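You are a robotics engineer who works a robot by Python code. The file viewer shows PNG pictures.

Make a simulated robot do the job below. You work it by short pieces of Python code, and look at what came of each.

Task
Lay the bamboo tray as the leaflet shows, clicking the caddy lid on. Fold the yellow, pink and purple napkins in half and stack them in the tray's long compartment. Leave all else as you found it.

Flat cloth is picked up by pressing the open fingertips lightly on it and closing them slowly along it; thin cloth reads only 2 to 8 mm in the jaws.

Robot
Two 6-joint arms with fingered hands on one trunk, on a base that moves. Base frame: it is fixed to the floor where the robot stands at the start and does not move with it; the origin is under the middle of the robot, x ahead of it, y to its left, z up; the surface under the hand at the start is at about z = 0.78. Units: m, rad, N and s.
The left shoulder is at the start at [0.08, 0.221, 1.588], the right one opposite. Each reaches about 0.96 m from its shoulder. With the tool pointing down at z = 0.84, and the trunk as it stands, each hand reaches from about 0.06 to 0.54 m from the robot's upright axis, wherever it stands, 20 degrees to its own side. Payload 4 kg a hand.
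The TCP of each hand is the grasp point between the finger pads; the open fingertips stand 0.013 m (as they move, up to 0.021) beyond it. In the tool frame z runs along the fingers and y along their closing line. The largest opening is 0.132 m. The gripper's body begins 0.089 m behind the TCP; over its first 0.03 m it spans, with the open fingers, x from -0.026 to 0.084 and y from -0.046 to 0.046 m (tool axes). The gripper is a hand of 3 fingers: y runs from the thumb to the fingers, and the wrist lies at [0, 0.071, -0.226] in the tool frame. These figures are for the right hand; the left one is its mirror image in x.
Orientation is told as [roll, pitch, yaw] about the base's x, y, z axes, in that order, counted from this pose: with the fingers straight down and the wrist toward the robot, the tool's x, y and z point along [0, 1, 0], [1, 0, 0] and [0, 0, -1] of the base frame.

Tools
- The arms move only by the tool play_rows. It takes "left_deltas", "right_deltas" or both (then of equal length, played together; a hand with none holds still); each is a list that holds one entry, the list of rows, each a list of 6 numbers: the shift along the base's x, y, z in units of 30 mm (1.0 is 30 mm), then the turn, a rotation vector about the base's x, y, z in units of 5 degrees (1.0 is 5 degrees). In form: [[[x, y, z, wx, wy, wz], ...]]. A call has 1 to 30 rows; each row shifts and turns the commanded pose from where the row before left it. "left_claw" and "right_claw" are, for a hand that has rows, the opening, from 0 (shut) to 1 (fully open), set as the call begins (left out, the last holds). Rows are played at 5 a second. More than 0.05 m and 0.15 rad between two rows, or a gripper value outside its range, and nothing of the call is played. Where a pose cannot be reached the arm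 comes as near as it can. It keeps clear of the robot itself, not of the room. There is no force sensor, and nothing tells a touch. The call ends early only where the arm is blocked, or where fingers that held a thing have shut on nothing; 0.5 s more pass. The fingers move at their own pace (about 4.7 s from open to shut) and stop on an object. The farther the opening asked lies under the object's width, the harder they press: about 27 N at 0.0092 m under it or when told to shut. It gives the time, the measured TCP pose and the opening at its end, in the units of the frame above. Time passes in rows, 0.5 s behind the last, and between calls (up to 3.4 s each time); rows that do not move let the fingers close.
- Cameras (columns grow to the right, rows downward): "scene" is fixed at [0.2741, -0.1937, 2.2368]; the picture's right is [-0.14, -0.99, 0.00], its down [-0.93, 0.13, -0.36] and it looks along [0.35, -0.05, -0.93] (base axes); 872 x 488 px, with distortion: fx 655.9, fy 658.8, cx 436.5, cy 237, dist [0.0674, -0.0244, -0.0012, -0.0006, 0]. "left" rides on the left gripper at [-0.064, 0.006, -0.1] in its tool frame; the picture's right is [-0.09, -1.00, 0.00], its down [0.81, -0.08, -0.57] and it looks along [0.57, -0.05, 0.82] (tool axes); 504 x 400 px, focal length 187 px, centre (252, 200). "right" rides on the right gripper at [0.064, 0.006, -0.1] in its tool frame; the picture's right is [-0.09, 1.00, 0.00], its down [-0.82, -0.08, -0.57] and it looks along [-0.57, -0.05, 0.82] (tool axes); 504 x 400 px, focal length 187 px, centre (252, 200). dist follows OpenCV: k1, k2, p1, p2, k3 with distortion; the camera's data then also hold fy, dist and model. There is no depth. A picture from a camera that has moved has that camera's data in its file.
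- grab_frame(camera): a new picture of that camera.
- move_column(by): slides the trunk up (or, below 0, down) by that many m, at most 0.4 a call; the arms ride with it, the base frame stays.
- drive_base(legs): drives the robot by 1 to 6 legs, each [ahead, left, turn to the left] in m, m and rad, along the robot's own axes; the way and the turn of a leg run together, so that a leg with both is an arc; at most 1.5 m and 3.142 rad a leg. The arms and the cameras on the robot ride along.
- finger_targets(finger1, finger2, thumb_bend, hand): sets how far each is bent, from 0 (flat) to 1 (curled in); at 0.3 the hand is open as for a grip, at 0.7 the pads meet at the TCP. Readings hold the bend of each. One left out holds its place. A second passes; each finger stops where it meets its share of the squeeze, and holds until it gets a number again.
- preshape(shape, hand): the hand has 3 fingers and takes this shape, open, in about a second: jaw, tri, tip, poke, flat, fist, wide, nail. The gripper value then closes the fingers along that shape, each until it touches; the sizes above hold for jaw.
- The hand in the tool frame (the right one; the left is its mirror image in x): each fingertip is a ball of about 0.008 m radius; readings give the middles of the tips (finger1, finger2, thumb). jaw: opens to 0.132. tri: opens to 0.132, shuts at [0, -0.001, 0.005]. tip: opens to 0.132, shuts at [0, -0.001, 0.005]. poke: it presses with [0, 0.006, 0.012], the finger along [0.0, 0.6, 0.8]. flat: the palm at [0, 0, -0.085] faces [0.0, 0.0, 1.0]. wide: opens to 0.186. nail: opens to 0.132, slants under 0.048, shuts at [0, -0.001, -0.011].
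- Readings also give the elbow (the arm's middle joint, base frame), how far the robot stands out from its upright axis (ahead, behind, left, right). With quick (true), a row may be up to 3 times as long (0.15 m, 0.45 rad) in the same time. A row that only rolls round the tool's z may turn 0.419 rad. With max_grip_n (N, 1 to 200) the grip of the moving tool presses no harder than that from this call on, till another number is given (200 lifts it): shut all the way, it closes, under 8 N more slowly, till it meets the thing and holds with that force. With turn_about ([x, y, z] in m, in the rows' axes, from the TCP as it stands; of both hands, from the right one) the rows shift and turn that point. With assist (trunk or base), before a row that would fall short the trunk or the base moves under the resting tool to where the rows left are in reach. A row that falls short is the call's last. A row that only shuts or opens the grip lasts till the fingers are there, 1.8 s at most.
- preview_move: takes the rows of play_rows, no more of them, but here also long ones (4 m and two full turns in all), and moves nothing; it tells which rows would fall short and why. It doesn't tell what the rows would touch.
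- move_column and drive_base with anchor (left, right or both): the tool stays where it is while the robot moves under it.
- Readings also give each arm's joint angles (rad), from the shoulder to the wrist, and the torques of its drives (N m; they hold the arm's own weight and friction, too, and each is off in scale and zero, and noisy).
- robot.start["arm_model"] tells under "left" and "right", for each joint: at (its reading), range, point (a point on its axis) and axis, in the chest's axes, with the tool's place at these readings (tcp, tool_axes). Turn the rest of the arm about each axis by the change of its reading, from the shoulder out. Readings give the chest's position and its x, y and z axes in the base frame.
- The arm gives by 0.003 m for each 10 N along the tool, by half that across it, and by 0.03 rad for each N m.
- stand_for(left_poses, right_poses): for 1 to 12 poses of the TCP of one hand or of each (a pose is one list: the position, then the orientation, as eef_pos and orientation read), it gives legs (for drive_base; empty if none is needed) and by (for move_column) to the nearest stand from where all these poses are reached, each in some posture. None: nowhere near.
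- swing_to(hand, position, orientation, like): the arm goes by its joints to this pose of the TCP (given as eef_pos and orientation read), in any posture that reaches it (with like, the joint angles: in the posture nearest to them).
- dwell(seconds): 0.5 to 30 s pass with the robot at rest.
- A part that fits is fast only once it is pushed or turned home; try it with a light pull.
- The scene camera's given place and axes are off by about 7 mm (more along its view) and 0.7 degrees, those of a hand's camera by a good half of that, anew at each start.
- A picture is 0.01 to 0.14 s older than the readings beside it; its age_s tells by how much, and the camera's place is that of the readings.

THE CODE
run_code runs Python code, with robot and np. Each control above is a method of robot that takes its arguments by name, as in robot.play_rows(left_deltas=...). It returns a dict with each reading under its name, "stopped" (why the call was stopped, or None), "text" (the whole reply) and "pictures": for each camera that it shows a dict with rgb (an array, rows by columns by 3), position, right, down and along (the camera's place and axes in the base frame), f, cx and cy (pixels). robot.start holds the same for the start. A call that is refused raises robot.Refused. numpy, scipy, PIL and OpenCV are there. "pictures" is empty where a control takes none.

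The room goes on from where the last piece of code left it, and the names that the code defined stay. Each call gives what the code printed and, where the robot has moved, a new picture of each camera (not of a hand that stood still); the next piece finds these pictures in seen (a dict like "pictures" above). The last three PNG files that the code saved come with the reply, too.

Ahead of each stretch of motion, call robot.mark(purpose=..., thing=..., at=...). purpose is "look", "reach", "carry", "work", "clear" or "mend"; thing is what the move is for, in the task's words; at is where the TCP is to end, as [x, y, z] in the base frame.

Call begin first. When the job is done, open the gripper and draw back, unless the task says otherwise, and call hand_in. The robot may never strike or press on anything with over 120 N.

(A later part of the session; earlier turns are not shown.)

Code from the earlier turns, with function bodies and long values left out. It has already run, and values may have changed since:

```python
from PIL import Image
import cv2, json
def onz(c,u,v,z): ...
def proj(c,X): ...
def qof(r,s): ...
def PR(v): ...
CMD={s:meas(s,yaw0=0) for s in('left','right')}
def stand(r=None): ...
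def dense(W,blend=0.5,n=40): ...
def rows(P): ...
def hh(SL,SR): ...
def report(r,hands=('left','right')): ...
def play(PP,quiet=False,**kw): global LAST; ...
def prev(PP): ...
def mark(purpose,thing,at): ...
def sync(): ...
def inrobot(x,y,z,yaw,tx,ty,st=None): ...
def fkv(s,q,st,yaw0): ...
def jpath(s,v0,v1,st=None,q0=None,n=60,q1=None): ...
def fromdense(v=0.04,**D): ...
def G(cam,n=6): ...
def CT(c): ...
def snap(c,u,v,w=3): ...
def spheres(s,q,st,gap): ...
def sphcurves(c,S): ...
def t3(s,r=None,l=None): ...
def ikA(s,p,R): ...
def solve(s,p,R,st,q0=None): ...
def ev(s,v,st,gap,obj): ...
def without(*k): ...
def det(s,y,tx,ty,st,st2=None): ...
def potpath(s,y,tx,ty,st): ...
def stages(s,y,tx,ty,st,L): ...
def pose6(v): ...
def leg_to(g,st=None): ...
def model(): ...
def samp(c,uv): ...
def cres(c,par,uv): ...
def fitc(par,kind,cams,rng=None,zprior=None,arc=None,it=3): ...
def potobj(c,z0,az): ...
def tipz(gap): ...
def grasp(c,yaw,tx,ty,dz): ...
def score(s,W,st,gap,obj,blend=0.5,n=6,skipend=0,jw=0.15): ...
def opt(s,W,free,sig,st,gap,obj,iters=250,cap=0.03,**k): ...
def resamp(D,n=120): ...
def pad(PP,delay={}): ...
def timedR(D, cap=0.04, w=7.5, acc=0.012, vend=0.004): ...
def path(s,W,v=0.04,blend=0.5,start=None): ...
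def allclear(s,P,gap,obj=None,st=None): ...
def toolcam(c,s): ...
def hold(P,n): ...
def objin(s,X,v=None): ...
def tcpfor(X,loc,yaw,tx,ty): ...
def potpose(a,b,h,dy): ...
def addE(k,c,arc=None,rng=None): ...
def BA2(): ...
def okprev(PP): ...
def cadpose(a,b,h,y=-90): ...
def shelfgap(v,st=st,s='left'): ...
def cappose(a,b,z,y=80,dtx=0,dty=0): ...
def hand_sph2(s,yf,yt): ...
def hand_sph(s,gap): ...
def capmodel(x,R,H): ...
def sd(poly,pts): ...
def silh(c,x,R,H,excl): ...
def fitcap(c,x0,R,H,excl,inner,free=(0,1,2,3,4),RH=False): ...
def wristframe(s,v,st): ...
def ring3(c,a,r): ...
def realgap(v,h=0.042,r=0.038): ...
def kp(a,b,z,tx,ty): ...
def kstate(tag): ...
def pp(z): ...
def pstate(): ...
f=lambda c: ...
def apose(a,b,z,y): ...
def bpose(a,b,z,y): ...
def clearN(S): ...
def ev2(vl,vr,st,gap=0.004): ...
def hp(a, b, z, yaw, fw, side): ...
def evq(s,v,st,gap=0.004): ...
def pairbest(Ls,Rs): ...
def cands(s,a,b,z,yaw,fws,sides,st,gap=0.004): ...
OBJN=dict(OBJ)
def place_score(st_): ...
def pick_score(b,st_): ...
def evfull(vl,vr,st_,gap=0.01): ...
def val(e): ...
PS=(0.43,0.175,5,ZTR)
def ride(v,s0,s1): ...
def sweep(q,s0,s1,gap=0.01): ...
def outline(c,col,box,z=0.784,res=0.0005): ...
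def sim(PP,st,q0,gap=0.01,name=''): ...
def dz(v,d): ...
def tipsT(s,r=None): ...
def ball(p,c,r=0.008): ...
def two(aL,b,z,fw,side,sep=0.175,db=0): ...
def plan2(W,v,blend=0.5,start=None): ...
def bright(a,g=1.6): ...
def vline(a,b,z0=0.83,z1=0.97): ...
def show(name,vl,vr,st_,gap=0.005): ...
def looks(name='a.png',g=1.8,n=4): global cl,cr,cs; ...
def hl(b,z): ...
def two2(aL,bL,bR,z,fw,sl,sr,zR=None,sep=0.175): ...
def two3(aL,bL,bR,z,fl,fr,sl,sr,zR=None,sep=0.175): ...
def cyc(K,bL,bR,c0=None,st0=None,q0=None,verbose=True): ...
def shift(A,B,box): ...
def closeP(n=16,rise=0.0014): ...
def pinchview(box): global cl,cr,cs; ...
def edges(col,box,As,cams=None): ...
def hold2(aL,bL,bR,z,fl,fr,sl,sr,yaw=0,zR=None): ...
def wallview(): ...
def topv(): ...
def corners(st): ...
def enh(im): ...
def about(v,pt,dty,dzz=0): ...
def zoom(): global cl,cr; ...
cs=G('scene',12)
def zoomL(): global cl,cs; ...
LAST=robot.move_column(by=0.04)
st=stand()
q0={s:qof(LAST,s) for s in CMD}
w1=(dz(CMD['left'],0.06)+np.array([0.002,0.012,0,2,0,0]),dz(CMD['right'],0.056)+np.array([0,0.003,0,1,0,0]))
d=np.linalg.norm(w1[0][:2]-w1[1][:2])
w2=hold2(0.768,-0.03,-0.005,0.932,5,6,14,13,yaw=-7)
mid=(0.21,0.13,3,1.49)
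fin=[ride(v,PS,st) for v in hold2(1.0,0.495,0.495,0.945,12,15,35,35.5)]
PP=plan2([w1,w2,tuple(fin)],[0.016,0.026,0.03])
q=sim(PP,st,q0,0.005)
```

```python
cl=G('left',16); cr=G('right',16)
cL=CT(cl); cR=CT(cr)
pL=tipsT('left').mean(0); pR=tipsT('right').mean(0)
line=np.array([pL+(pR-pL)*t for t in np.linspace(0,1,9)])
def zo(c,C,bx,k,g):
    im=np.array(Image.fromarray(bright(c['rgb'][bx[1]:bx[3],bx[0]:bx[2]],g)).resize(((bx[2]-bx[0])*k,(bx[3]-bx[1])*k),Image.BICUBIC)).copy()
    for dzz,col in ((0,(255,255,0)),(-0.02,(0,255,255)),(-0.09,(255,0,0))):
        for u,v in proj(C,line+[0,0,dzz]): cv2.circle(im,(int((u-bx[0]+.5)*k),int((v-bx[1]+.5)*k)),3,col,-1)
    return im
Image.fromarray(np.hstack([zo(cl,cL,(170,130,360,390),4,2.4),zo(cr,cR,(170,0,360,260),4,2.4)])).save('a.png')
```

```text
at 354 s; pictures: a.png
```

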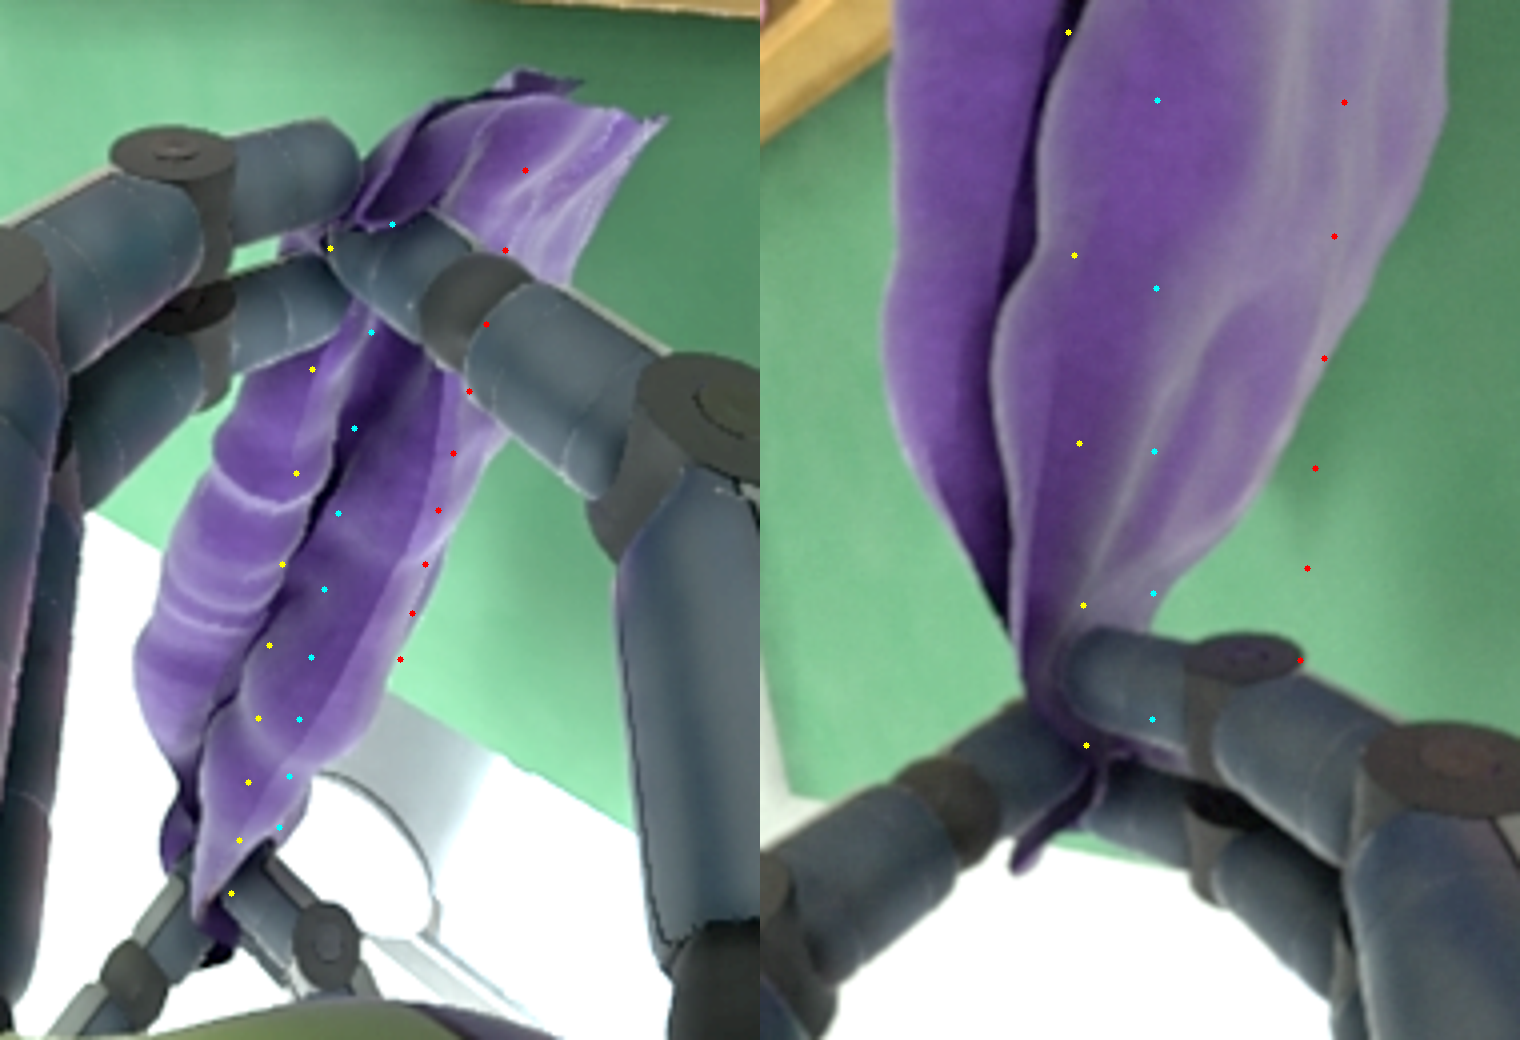

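```python
u=(CMD['left'][:3]-CMD['right'][:3]); u/=np.linalg.norm(u)
tr=CMD['right'].copy(); tr[:3]-=0.003*u; tl=CMD['left'].copy(); tl[:3]+=0.004*u
PP={s:np.array([CMD[s]+(g-CMD[s])*t for t in (0,0.2,0.5,0.8,1)]) for s,g in (('left',tl),('right',tr))}
assert okprev(PP)
Tb={s:np.array(LAST[s+'_joint torques']) for s in CMD}
mark('work','purple napkin',tl)
play(PP)
print({s:(LAST[s+'_joint torques']-Tb[s]).round(2) for s in CMD},LAST['left_bend'],LAST['right_bend'])
def hang():
    global cl,cr,cL,cR,line
    cl=G('left',12); cr=G('right',12); cL=CT(cl); cR=CT(cr)
    pL=tipsT('left').mean(0); pR=tipsT('right').mean(0); print('sep',np.linalg.norm(pL-pR))
    line=np.array([pL+(pR-pL)*t for t in np.linspace(0,1,9)])
    Image.fromarray(np.hstack([zo(cl,cL,(170,130,360,390),4,2.4),zo(cr,cR,(170,0,360,260),4,2.4)])).save('a.png')
hang()
```

```text
left T [  0.7897   0.2083   0.9436  84.6455 -11.8074 -35.0695] d [ 0.0004  0.0001 -0.0002 -0.2149  0.1926 -0.0695] gap 0.0024 q [-0.04  0.24  1.54  0.1  -1.59  1.46]
right T [  0.6064   0.2247   0.9428 -95.1697  14.9557  35.5975] d [ 0.0003  0.     -0.001  -0.0301 -0.0443  0.0975] gap 0.0024 q [-0.87  0.11  1.45  1.11 -0.52  1.72]
t 354.9 stopped None stand [ 0.189 -0.058 -0.14   1.489]
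{'left': array([ 0.66,  0.22,  0.41,  0.27,  0.13, -0.02, -0.07]), 'right': array([-0.7 , -1.02,  0.01,  0.12, -0.15,  0.05,  0.13])} [0.71, 0.72, 0.71] [0.71, 0.71, 0.72]
sep 0.18323612102248774
at 356 s; pictures: scene, right, left, a.png
```

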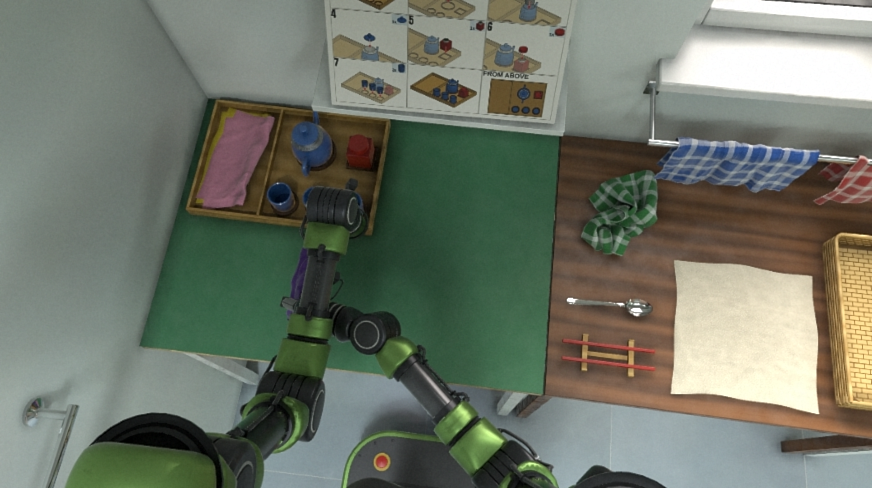

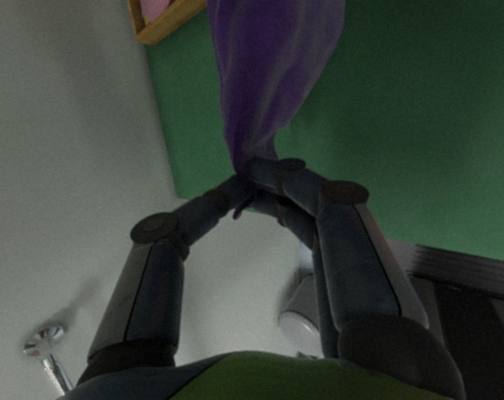

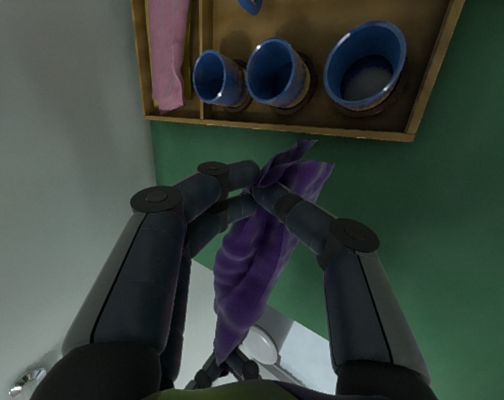

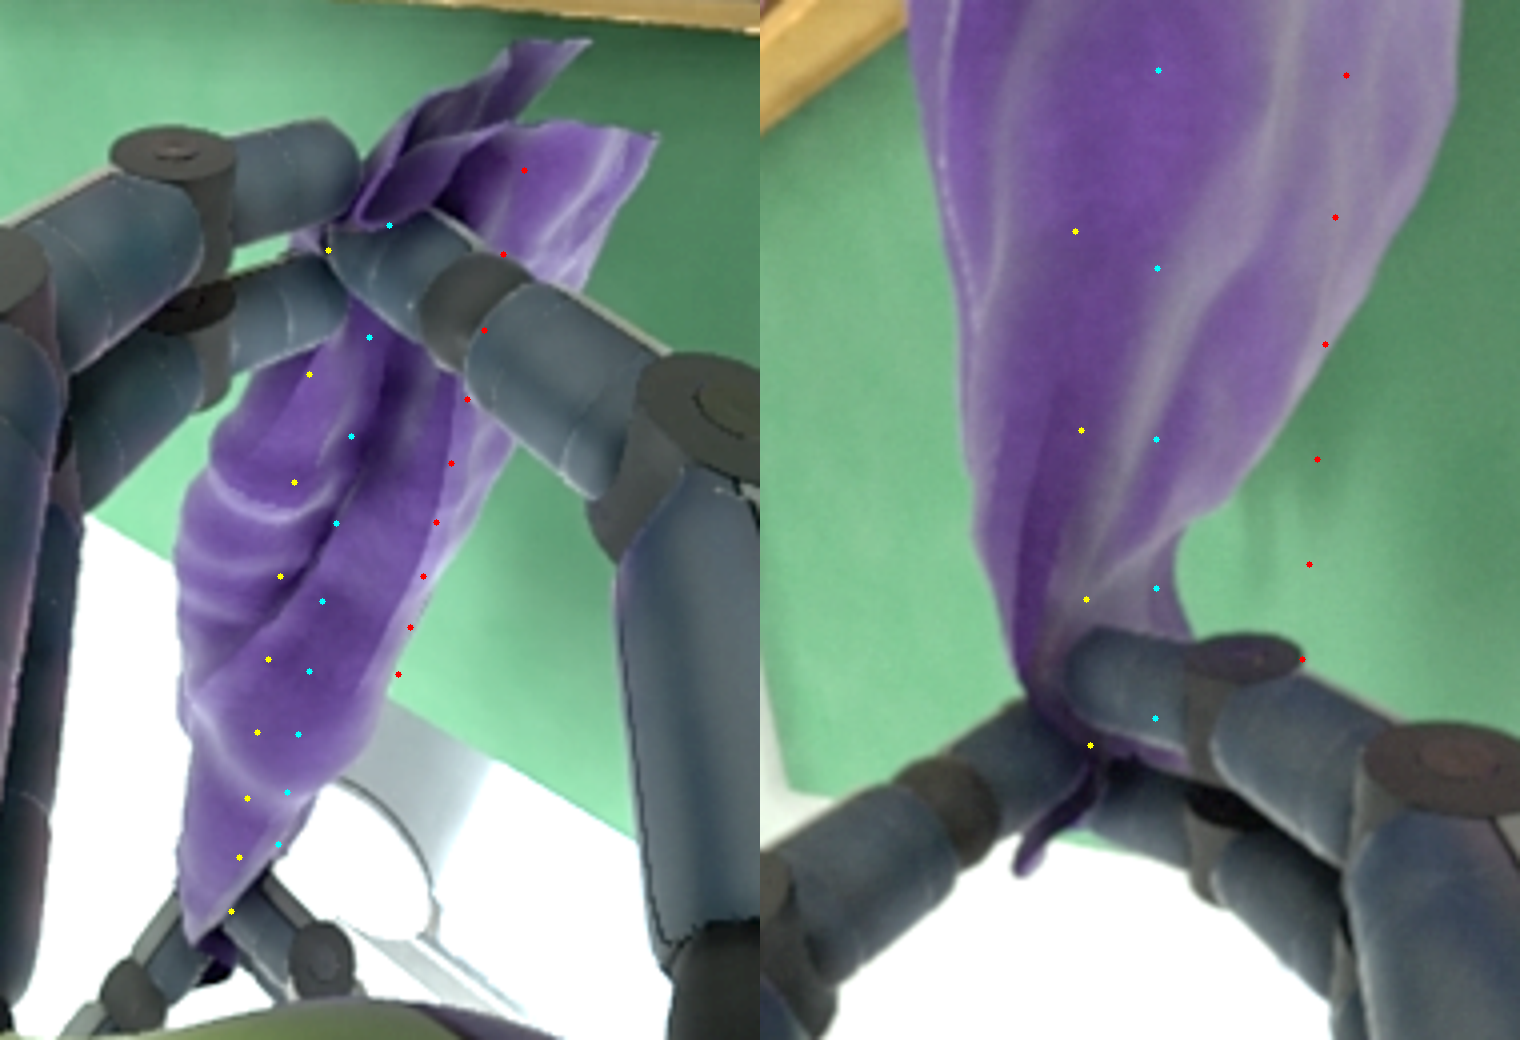

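```python
SEP=float(np.linalg.norm(CMD['left'][:3]-CMD['right'][:3])); print(SEP)
st=stand(); q={s:qof(LAST,s) for s in CMD}
mid=(0.21,0.13,3,1.49); goal=(0.428,0.175,4.9,1.49)
print(sweep(q,st,mid,0.005),sweep(q,mid,goal,0.005))
legs=[leg_to(mid,st),leg_to(goal,mid)]; print(legs)
mark('carry','purple napkin',ride(CMD['left'],st,goal))
LAST=robot.drive_base(legs=legs); sync(); report(LAST); looks(g=2.0)
```

```text
0.18400000000000014
(np.float64(0.08082959369506804), 'rail', 'left', np.float64(1.0)) (np.float64(0.07983729289595844), 'back', 'left', np.float64(1.0))
[[0.02596798563927824, 0.18754581596810035, 0.05479647751666348], [0.22059212385203597, 0.029877345407266304, 0.033161255787892266]]
left T [  1.0003   0.4912   0.9447  89.6121 -11.8573 -35.0719] d [0. 0. 0. 0. 0. 0.] gap 0.0024 q [-0.04  0.24  1.54  0.1  -1.59  1.46]
right T [  0.8163   0.4917   0.9439 -90.1074  15.0551  35.6039] d [0. 0. 0. 0. 0. 0.] gap 0.0024 q [-0.87  0.11  1.45  1.11 -0.52  1.72]
t 359.4 stopped None stand [0.424 0.173 4.731 1.489]
at 360 s; pictures: scene, right, left, a.png
```

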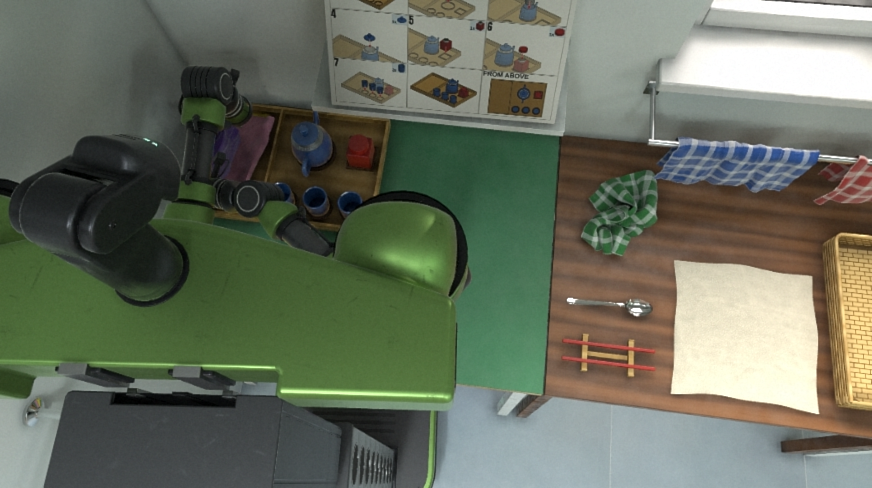

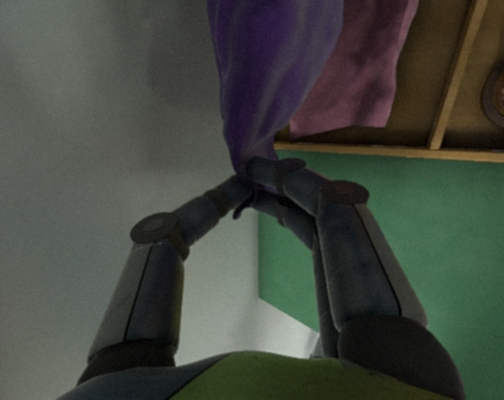

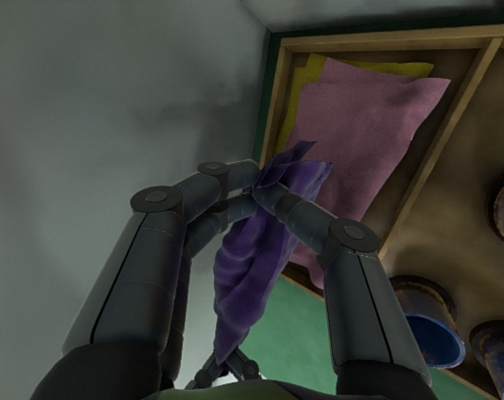

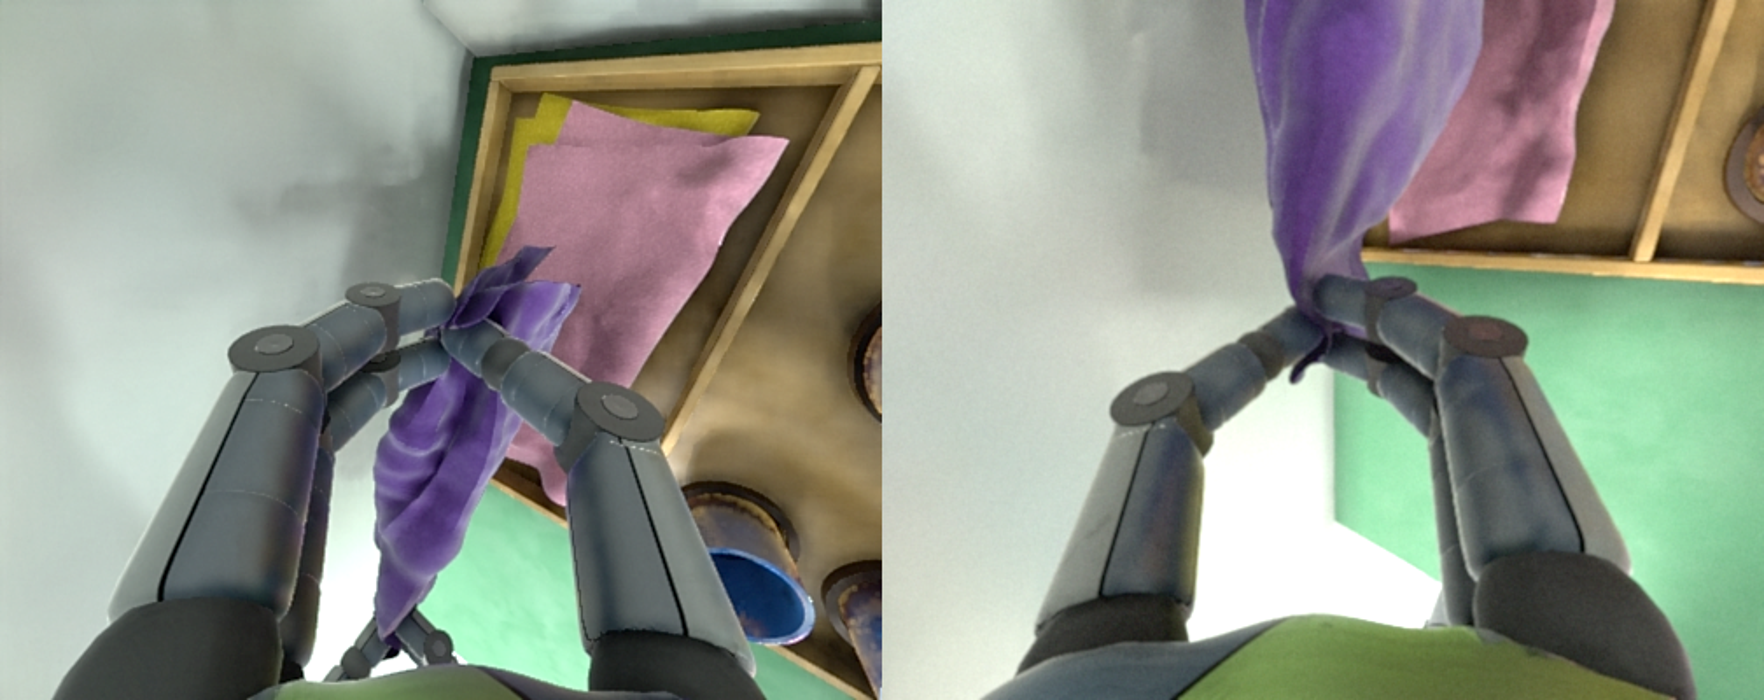

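```python
st=stand(); q0={s:qof(LAST,s) for s in CMD}
W=[hold2(1.058,0.548,0.542,0.93,16,20,54,43),hold2(1.072,0.570,0.562,0.91,17,22,60,46),hold2(1.072,0.570,0.562,0.872,17,22,60,43,zR=0.877)]
PP=plan2(W,[0.02,0.014,0.009]); q=sim(PP,st,q0,0.005)
for s in PP: allclear(s,PP[s],0.005,obj=OBJN)
print(okprev(PP))
```

```text
rows 13 l clr 0.009 leftwall@11 jm 0.42 err 0.0000 dq 0.08 | r clr 0.017 leftwall@13 jm 0.48 err 0.0000 dq 0.16 hh 0.020@0
left rows 13 jmarg 0.42 {'leftwall': 0.009, 'back': 0.017, 'tray': 0.04}
right rows 13 jmarg 0.48 {'leftwall': 0.017, 'tray': 0.044}
True
at 360 s; pictures: scene
```

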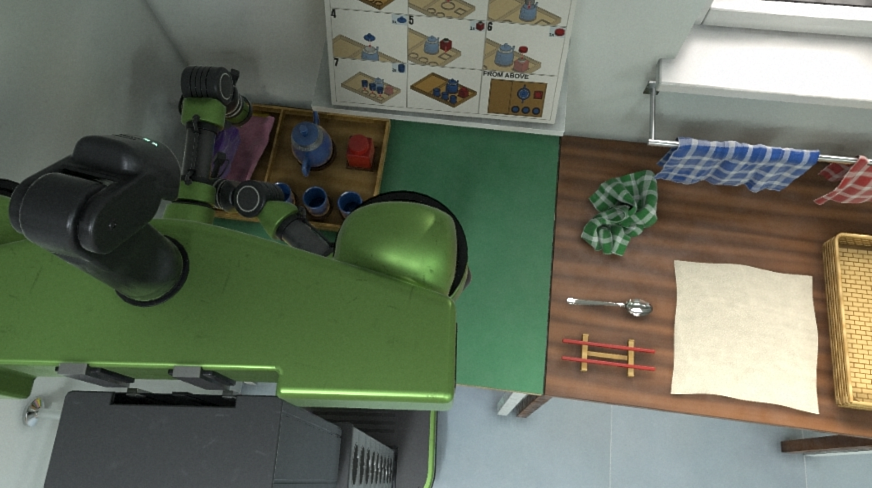

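```python
PP=plan2(W[:2],[0.02,0.014])
mark('carry','purple napkin',W[2][0])
play(PP); looks(g=2.2); wallview()
```

```text
left T [  1.0096   0.4995   0.9422  89.5256 -12.2121 -37.7587] d [-0.0624 -0.0705  0.0322 -0.4744  4.7879 22.2413] gap 0.0024 q [-0.05  0.25  1.5   0.05 -1.56  1.46]
right T [  0.8318   0.5045   0.9399 -90.1075  15.8586  37.3544] d [-0.0564 -0.0575  0.0299 -0.1075 -6.1414 -8.6456] gap 0.0024 q [-0.86  0.15  1.37  1.24 -0.5   1.57]
t 361.2 stopped None stand [0.427 0.175 4.731 1.489]
at 361 s; pictures: scene, right, left, a.png, c.png
```

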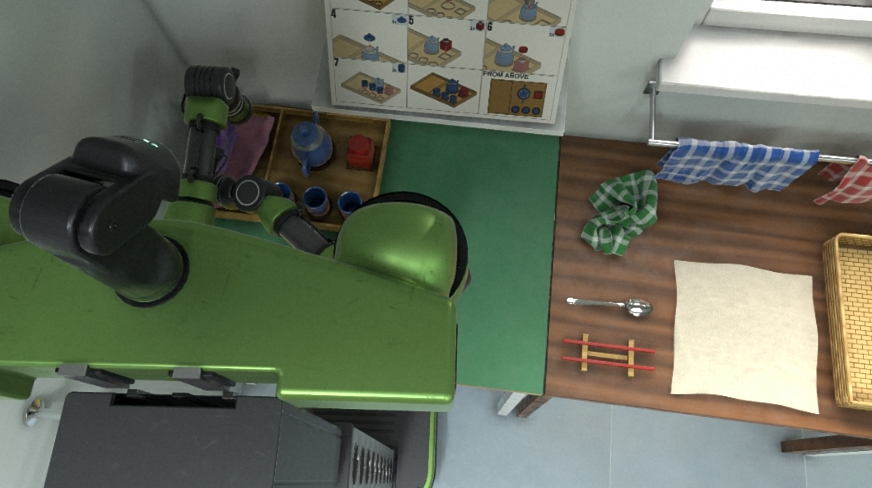

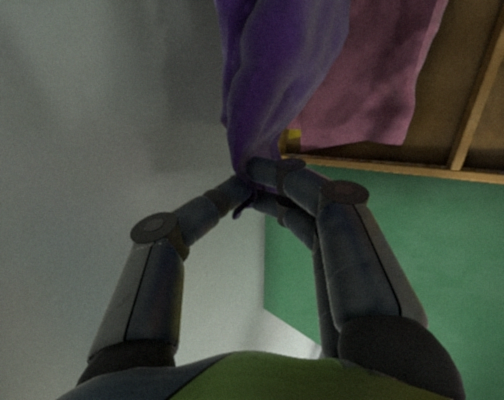

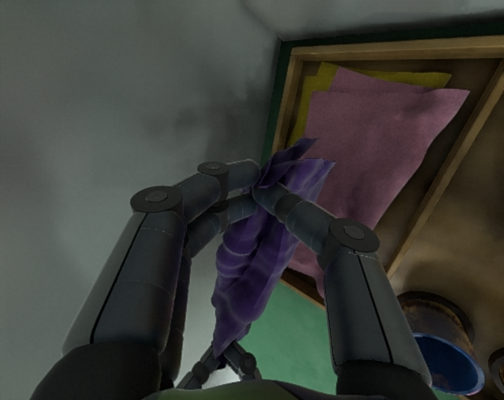

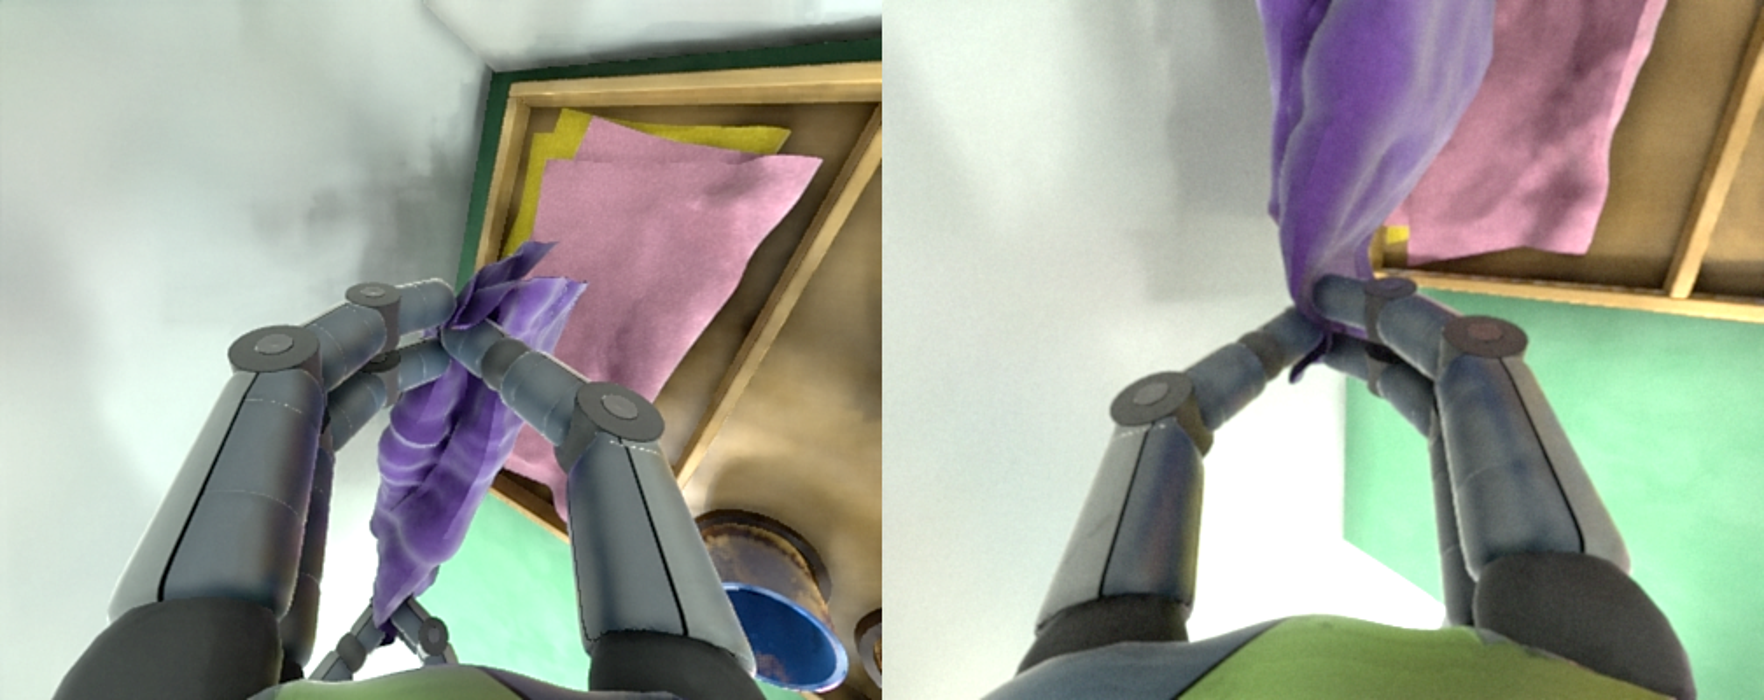

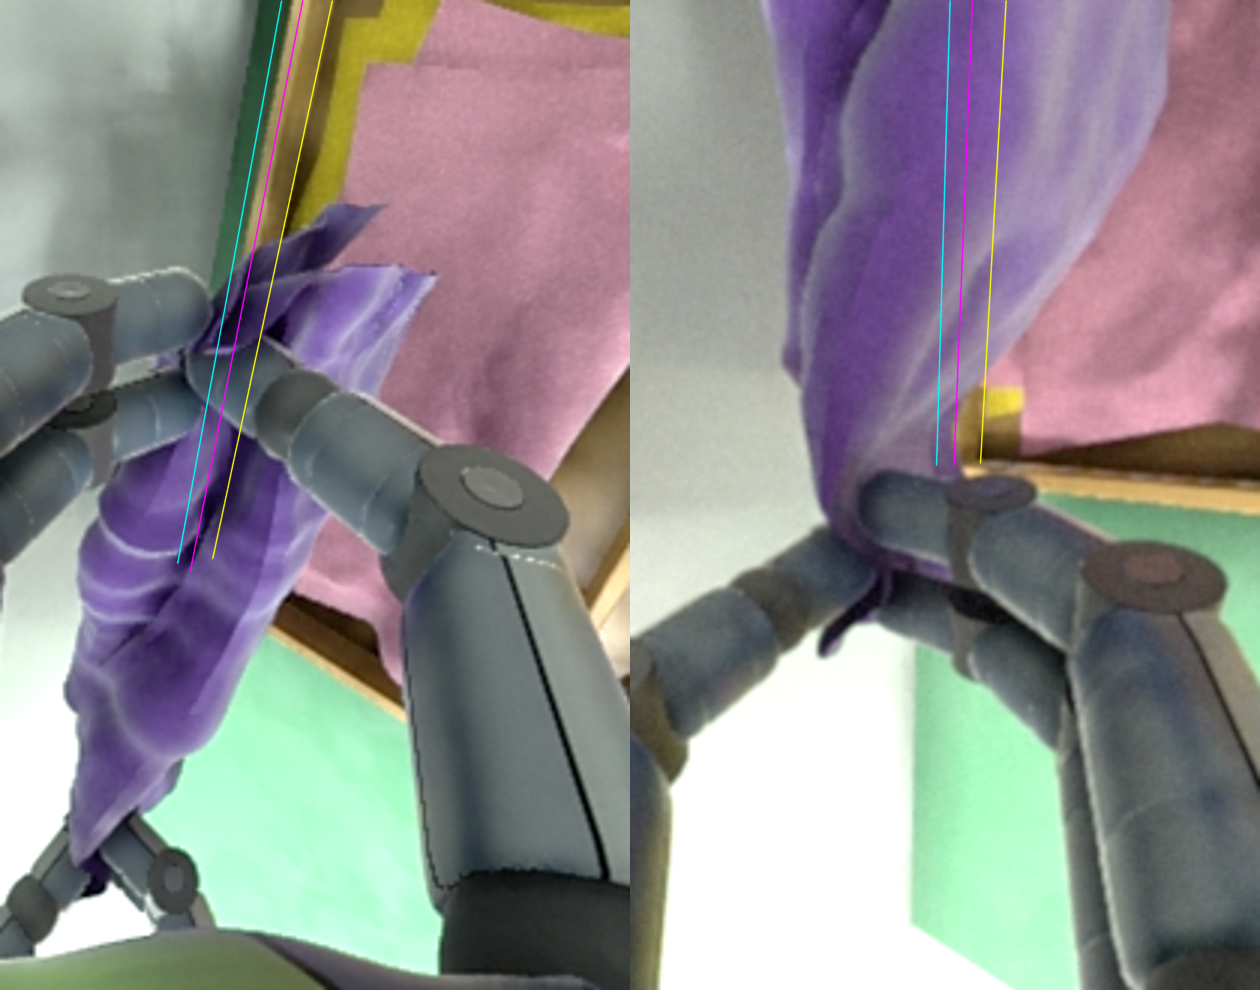

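```python
print(LAST['text'][:1800]); print([ (k,LAST[k]) for k in LAST if 'torq' in k or 'short' in k])
```

```text
time_s: 361.2
left_eef_pos: [1.1033, 0.227, 0.9422]
left_orientation: [-0.25, -0.653, 1.391]
left_finger_gap: 0.0024
left_shape: fingers
left_bend: [0.71, 0.72, 0.71]
left_fingertips: [[-0.0111, 0.0054, 0.0029], [0.0116, 0.0049, 0.0025], [0.0007, -0.0081, 0.0025]]
left_joint angles: [-0.051, 0.251, 0.0, 1.501, 0.052, -1.559, 1.457]
left_joint torques: [0.67, 13.9, 0.72, 11.01, -0.03, 0.17, 0.05]
left_elbow: [0.698, 0.236, 1.134]
left hand out of reach, approached as far as the arm can: row 2 (row 2: the arm would meet the other arm; short by 0.008 m and 0.035 rad)
right_eef_pos: [0.9326, 0.2769, 0.9399]
right_orientation: [0.323, 0.642, -1.721]
right_finger_gap: 0.0024
right_shape: fingers
right_bend: [0.71, 0.71, 0.72]
right_fingertips: [[0.0119, 0.0061, 0.0037], [-0.0116, 0.0059, 0.0027], [-0.0003, -0.0075, 0.0029]]
right_joint angles: [-0.857, 0.154, 0.0, 1.368, 1.244, -0.501, 1.573]
right_joint torques: [0.22, 19.21, -1.38, 7.99, 0.42, 0.3, -0.2]
right_elbow: [0.57, -0.111, 1.123]
left joints allow a turn about the tool's z of: [0.524, -0.349]
right joints allow a turn about the tool's z of: [0.349, -0.524]
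trunk travel left (down, up): [-0.74, 0.1]
robot x, y, heading: [0.4523, 0.0627, -0.174]
stands out: [0.67, 0.29, 0.32, 0.32]
chest position: [0.4572, 0.0605, 1.4889]
chest axes: [[0.9857, -0.1686, -0.001], [0.1686, 0.9857, -0.0004], [0.0011, 0.0002, 1.0]]
[('left_joint torques', [0.67, 13.9, 0.72, 11.01, -0.03, 0.17, 0.05]), ('right_joint torques', [0.22, 19.21, -1.38, 7.99, 0.42, 0.3, -0.2])]
at 361 s; pictures: none, as the robot has not moved
```

```python
sync(); st=stand(); q0={s:qof(LAST,s) for s in CMD}
def hhs(PP):
    q=dict(q0); out=[]
    for i in range(len(PP['left'])):
        S={}
        for s in PP: q[s],e=solve(s,*PR(PP[s][i]),st,q[s]); S[s]=spheres(s,q[s],st,0.005)
        out.append(hh(S['left'],S['right']))
    return np.round(out,3)
print(hhs(plan2(W[:2],[0.02,0.014])))
for w0 in [hold2(1.04,0.512,0.512,0.942,13,17,39,40),hold2(1.045,0.515,0.512,0.942,14,18,41,41),hold2(1.05,0.52,0.517,0.94,14,18,42,42)]:
    PP=plan2([w0,hold2(1.066,0.548,0.542,0.93,16,20,53,45),W[1]],[0.014,0.016,0.012]); sim(PP,st,q0,0.005); print(hhs(PP),okprev(PP))
```

```text
[0.023 0.024 0.024 0.024 0.023 0.023 0.025 0.027 0.031 0.035]
 rows 12 l clr 0.009 leftwall@12 jm 0.45 err 0.0001 dq 0.05 | r clr 0.017 leftwall@12 jm 0.73 err 0.0000 dq 0.10 hh 0.023@0
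[0.023 0.026 0.029 0.031 0.033 0.034 0.035 0.035 0.035 0.034 0.034 0.034 0.035] True
 rows 11 l clr 0.009 leftwall@11 jm 0.45 err 0.0001 dq 0.05 | r clr 0.017 leftwall@11 jm 0.73 err 0.0000 dq 0.11 hh 0.023@0
[0.023 0.026 0.029 0.032 0.034 0.035 0.036 0.036 0.035 0.034 0.034 0.035] True
 rows 11 l clr 0.009 leftwall@11 jm 0.45 err 0.0002 dq 0.05 | r clr 0.017 leftwall@11 jm 0.73 err 0.0000 dq 0.11 hh 0.023@0
[0.023 0.026 0.03  0.033 0.036 0.037 0.037 0.036 0.035 0.034 0.034 0.035] True
at 361 s; pictures: scene
```

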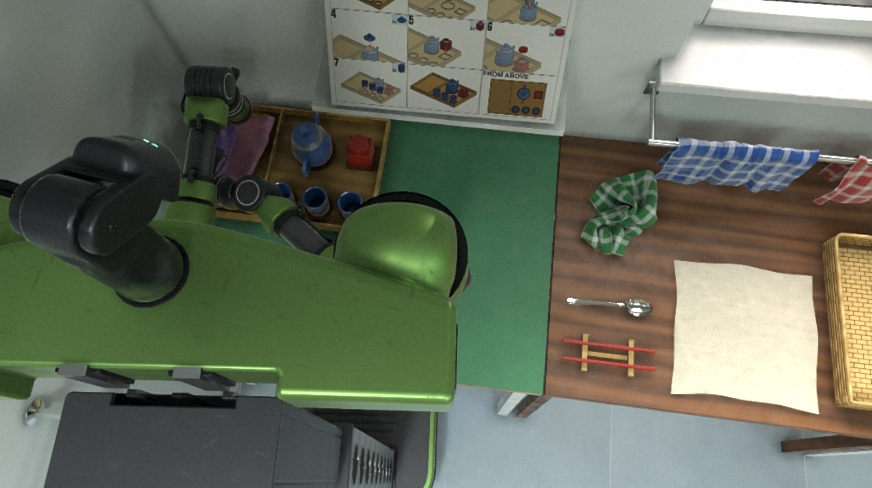

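```python
def play(PP,quiet=False,**kw):
    global LAST
    RR={s:rows(PP[s]) for s in PP}; N=len(next(iter(RR.values())))
    for i in range(0,N,30):
        r=robot.play_rows(**{s+'_deltas':[RR[s][i:i+30]] for s in RR},**kw); LAST=r
        for s in PP: CMD[s]=PP[s][min(N,i+30)].copy()
        sh=[l for l in r['text'].split('\n') if 'out of reach' in l]
        if sh: print(sh); sync(); break
        if r['stopped']: print(r['text']); break
    if not quiet: report(r,list(PP))
    return r
w0=hold2(1.048,0.516,0.513,0.942,14,18,41,41.5)
PP=plan2([w0,hold2(1.066,0.548,0.542,0.93,16,20,53,45),W[1]],[0.014,0.016,0.012])
assert okprev(PP)
mark('carry','purple napkin',W[2][0])
play(PP); looks(g=2.2); wallview()
```

```text
left T [  1.0721   0.5695   0.9092  89.7853 -17.2962 -59.9059] d [ 0.0001 -0.0005 -0.0008 -0.2147 -0.2962  0.0941] gap 0.0024 q [-0.06  0.42  1.01 -0.36 -1.14  1.55]
right T [  0.8879   0.5611   0.9097 -90.2382  22.2652  45.8079] d [-0.0003 -0.0009 -0.0003 -0.2382  0.2652 -0.1921] gap 0.0024 q [-0.84  0.41  0.79  2.13 -0.57  0.57]
t 364.1 stopped None stand [0.427 0.175 4.731 1.489]
at 364 s; pictures: scene, right, left, a.png, c.png
```

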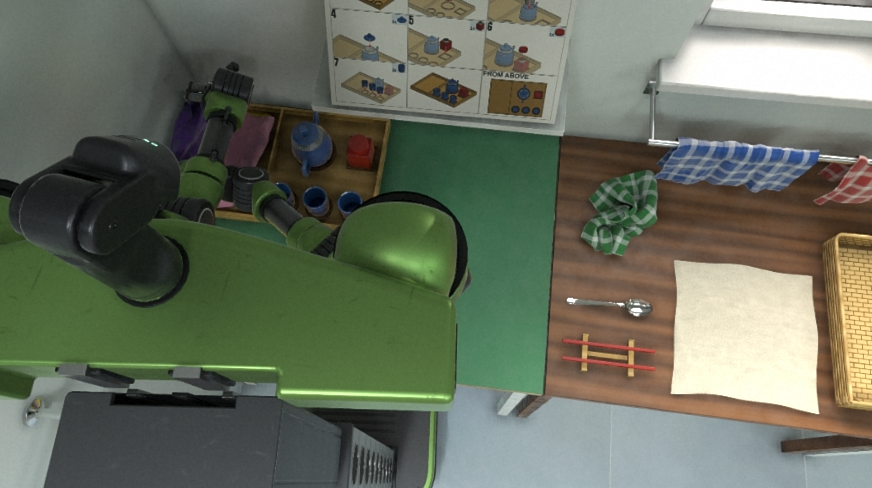

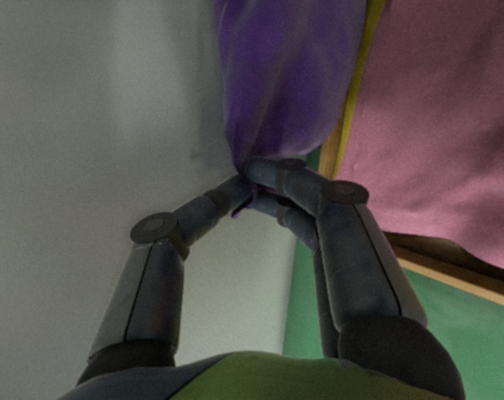

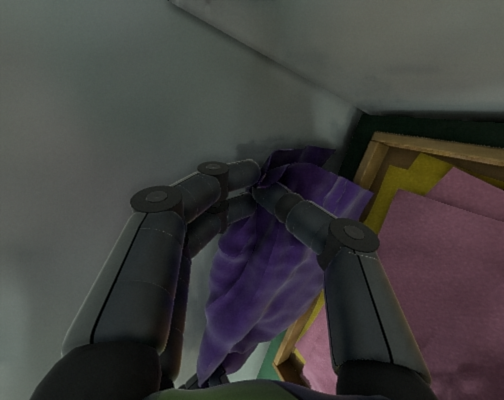

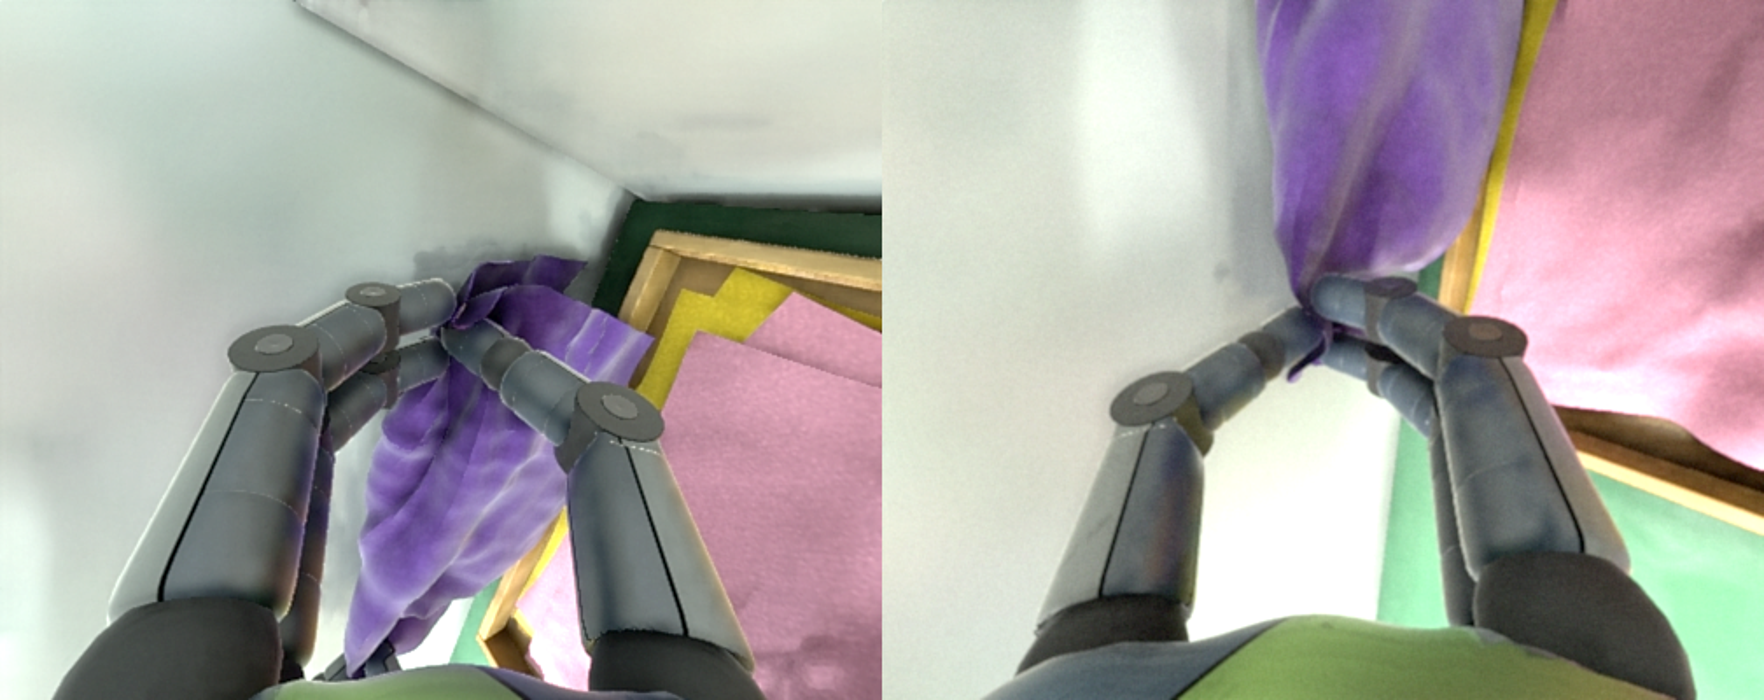

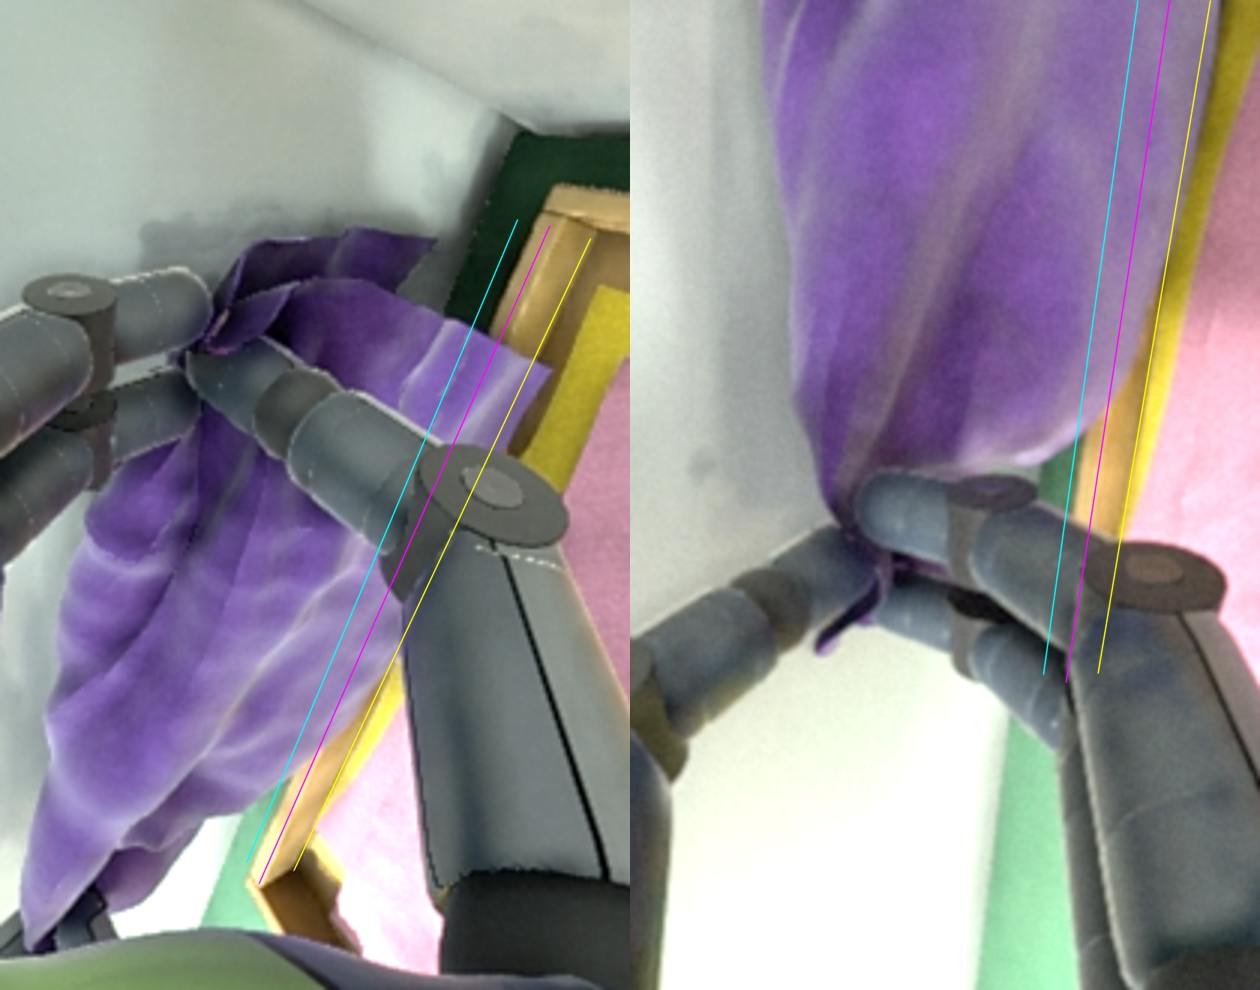

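```python
cl=G('left',12); cr=G('right',12); cs=G('scene',12); cL=CT(cl); cR=CT(cr); cS=CT(cs)
print(cL['position'],cR['position'],cS['position'])
Image.fromarray(bright(cs['rgb'][80:230,150:300],2.0)).resize((900,900),Image.BICUBIC).save('b.png')
pL=tipsT('left').mean(0); pR=tipsT('right').mean(0); print(pL,pR)
# edge pixels of the right flap in left / right cameras
for nm,c,pts in (('L',cL,[(373,193),(361,220),(323,288),(300,316),(280,337),(258,345)]),('R',cR,[(366,0),(358,50),(346,100),(332,130),(320,146)])):
    for u,v in pts: print(nm,(u,v),[onz(c,u,v,z).round(3).tolist() for z in (0.81,0.82,0.83,0.84)])
Image.fromarray(bright(np.hstack([cl['rgb'][100:400,170:420],cr['rgb'][0:300,170:420]]),2.6)).resize((1750,1050),Image.BICUBIC).save('a.png')
```

```text
[1.1076 0.4812 0.9748] [0.9117 0.4765 0.9892] [ 0.3106 -0.1107  2.2455]
[1.0722 0.5722 0.9085] [0.8892 0.5622 0.9067]
L (373, 193) [[1.085, 0.546, 0.81], [1.086, 0.542, 0.82], [1.087, 0.538, 0.83], [1.089, 0.534, 0.84]]
L (361, 220) [[1.061, 0.545, 0.81], [1.063, 0.541, 0.82], [1.066, 0.538, 0.83], [1.069, 0.534, 0.84]]
L (323, 288) [[0.981, 0.55, 0.81], [0.988, 0.545, 0.82], [0.996, 0.541, 0.83], [1.004, 0.537, 0.84]]
L (300, 316) [[0.929, 0.559, 0.81], [0.94, 0.554, 0.82], [0.951, 0.55, 0.83], [0.962, 0.545, 0.84]]
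L (280, 337) [[0.876, 0.571, 0.81], [0.89, 0.566, 0.82], [0.904, 0.56, 0.83], [0.918, 0.555, 0.84]]
L (258, 345) [[0.82, 0.598, 0.81], [0.837, 0.591, 0.82], [0.855, 0.584, 0.83], [0.872, 0.577, 0.84]]
R (366, 0) [[1.026, 0.549, 0.81], [1.019, 0.545, 0.82], [1.013, 0.541, 0.83], [1.007, 0.537, 0.84]]
R (358, 50) [[0.993, 0.549, 0.81], [0.989, 0.545, 0.82], [0.984, 0.541, 0.83], [0.98, 0.536, 0.84]]
R (346, 100) [[0.957, 0.551, 0.81], [0.955, 0.547, 0.82], [0.952, 0.543, 0.83], [0.95, 0.539, 0.84]]
R (332, 130) [[0.933, 0.56, 0.81], [0.932, 0.555, 0.82], [0.931, 0.55, 0.83], [0.93, 0.546, 0.84]]
R (320, 146) [[0.919, 0.569, 0.81], [0.919, 0.564, 0.82], [0.918, 0.559, 0.83], [0.918, 0.554, 0.84]]
at 364 s; pictures: b.png, a.png
```

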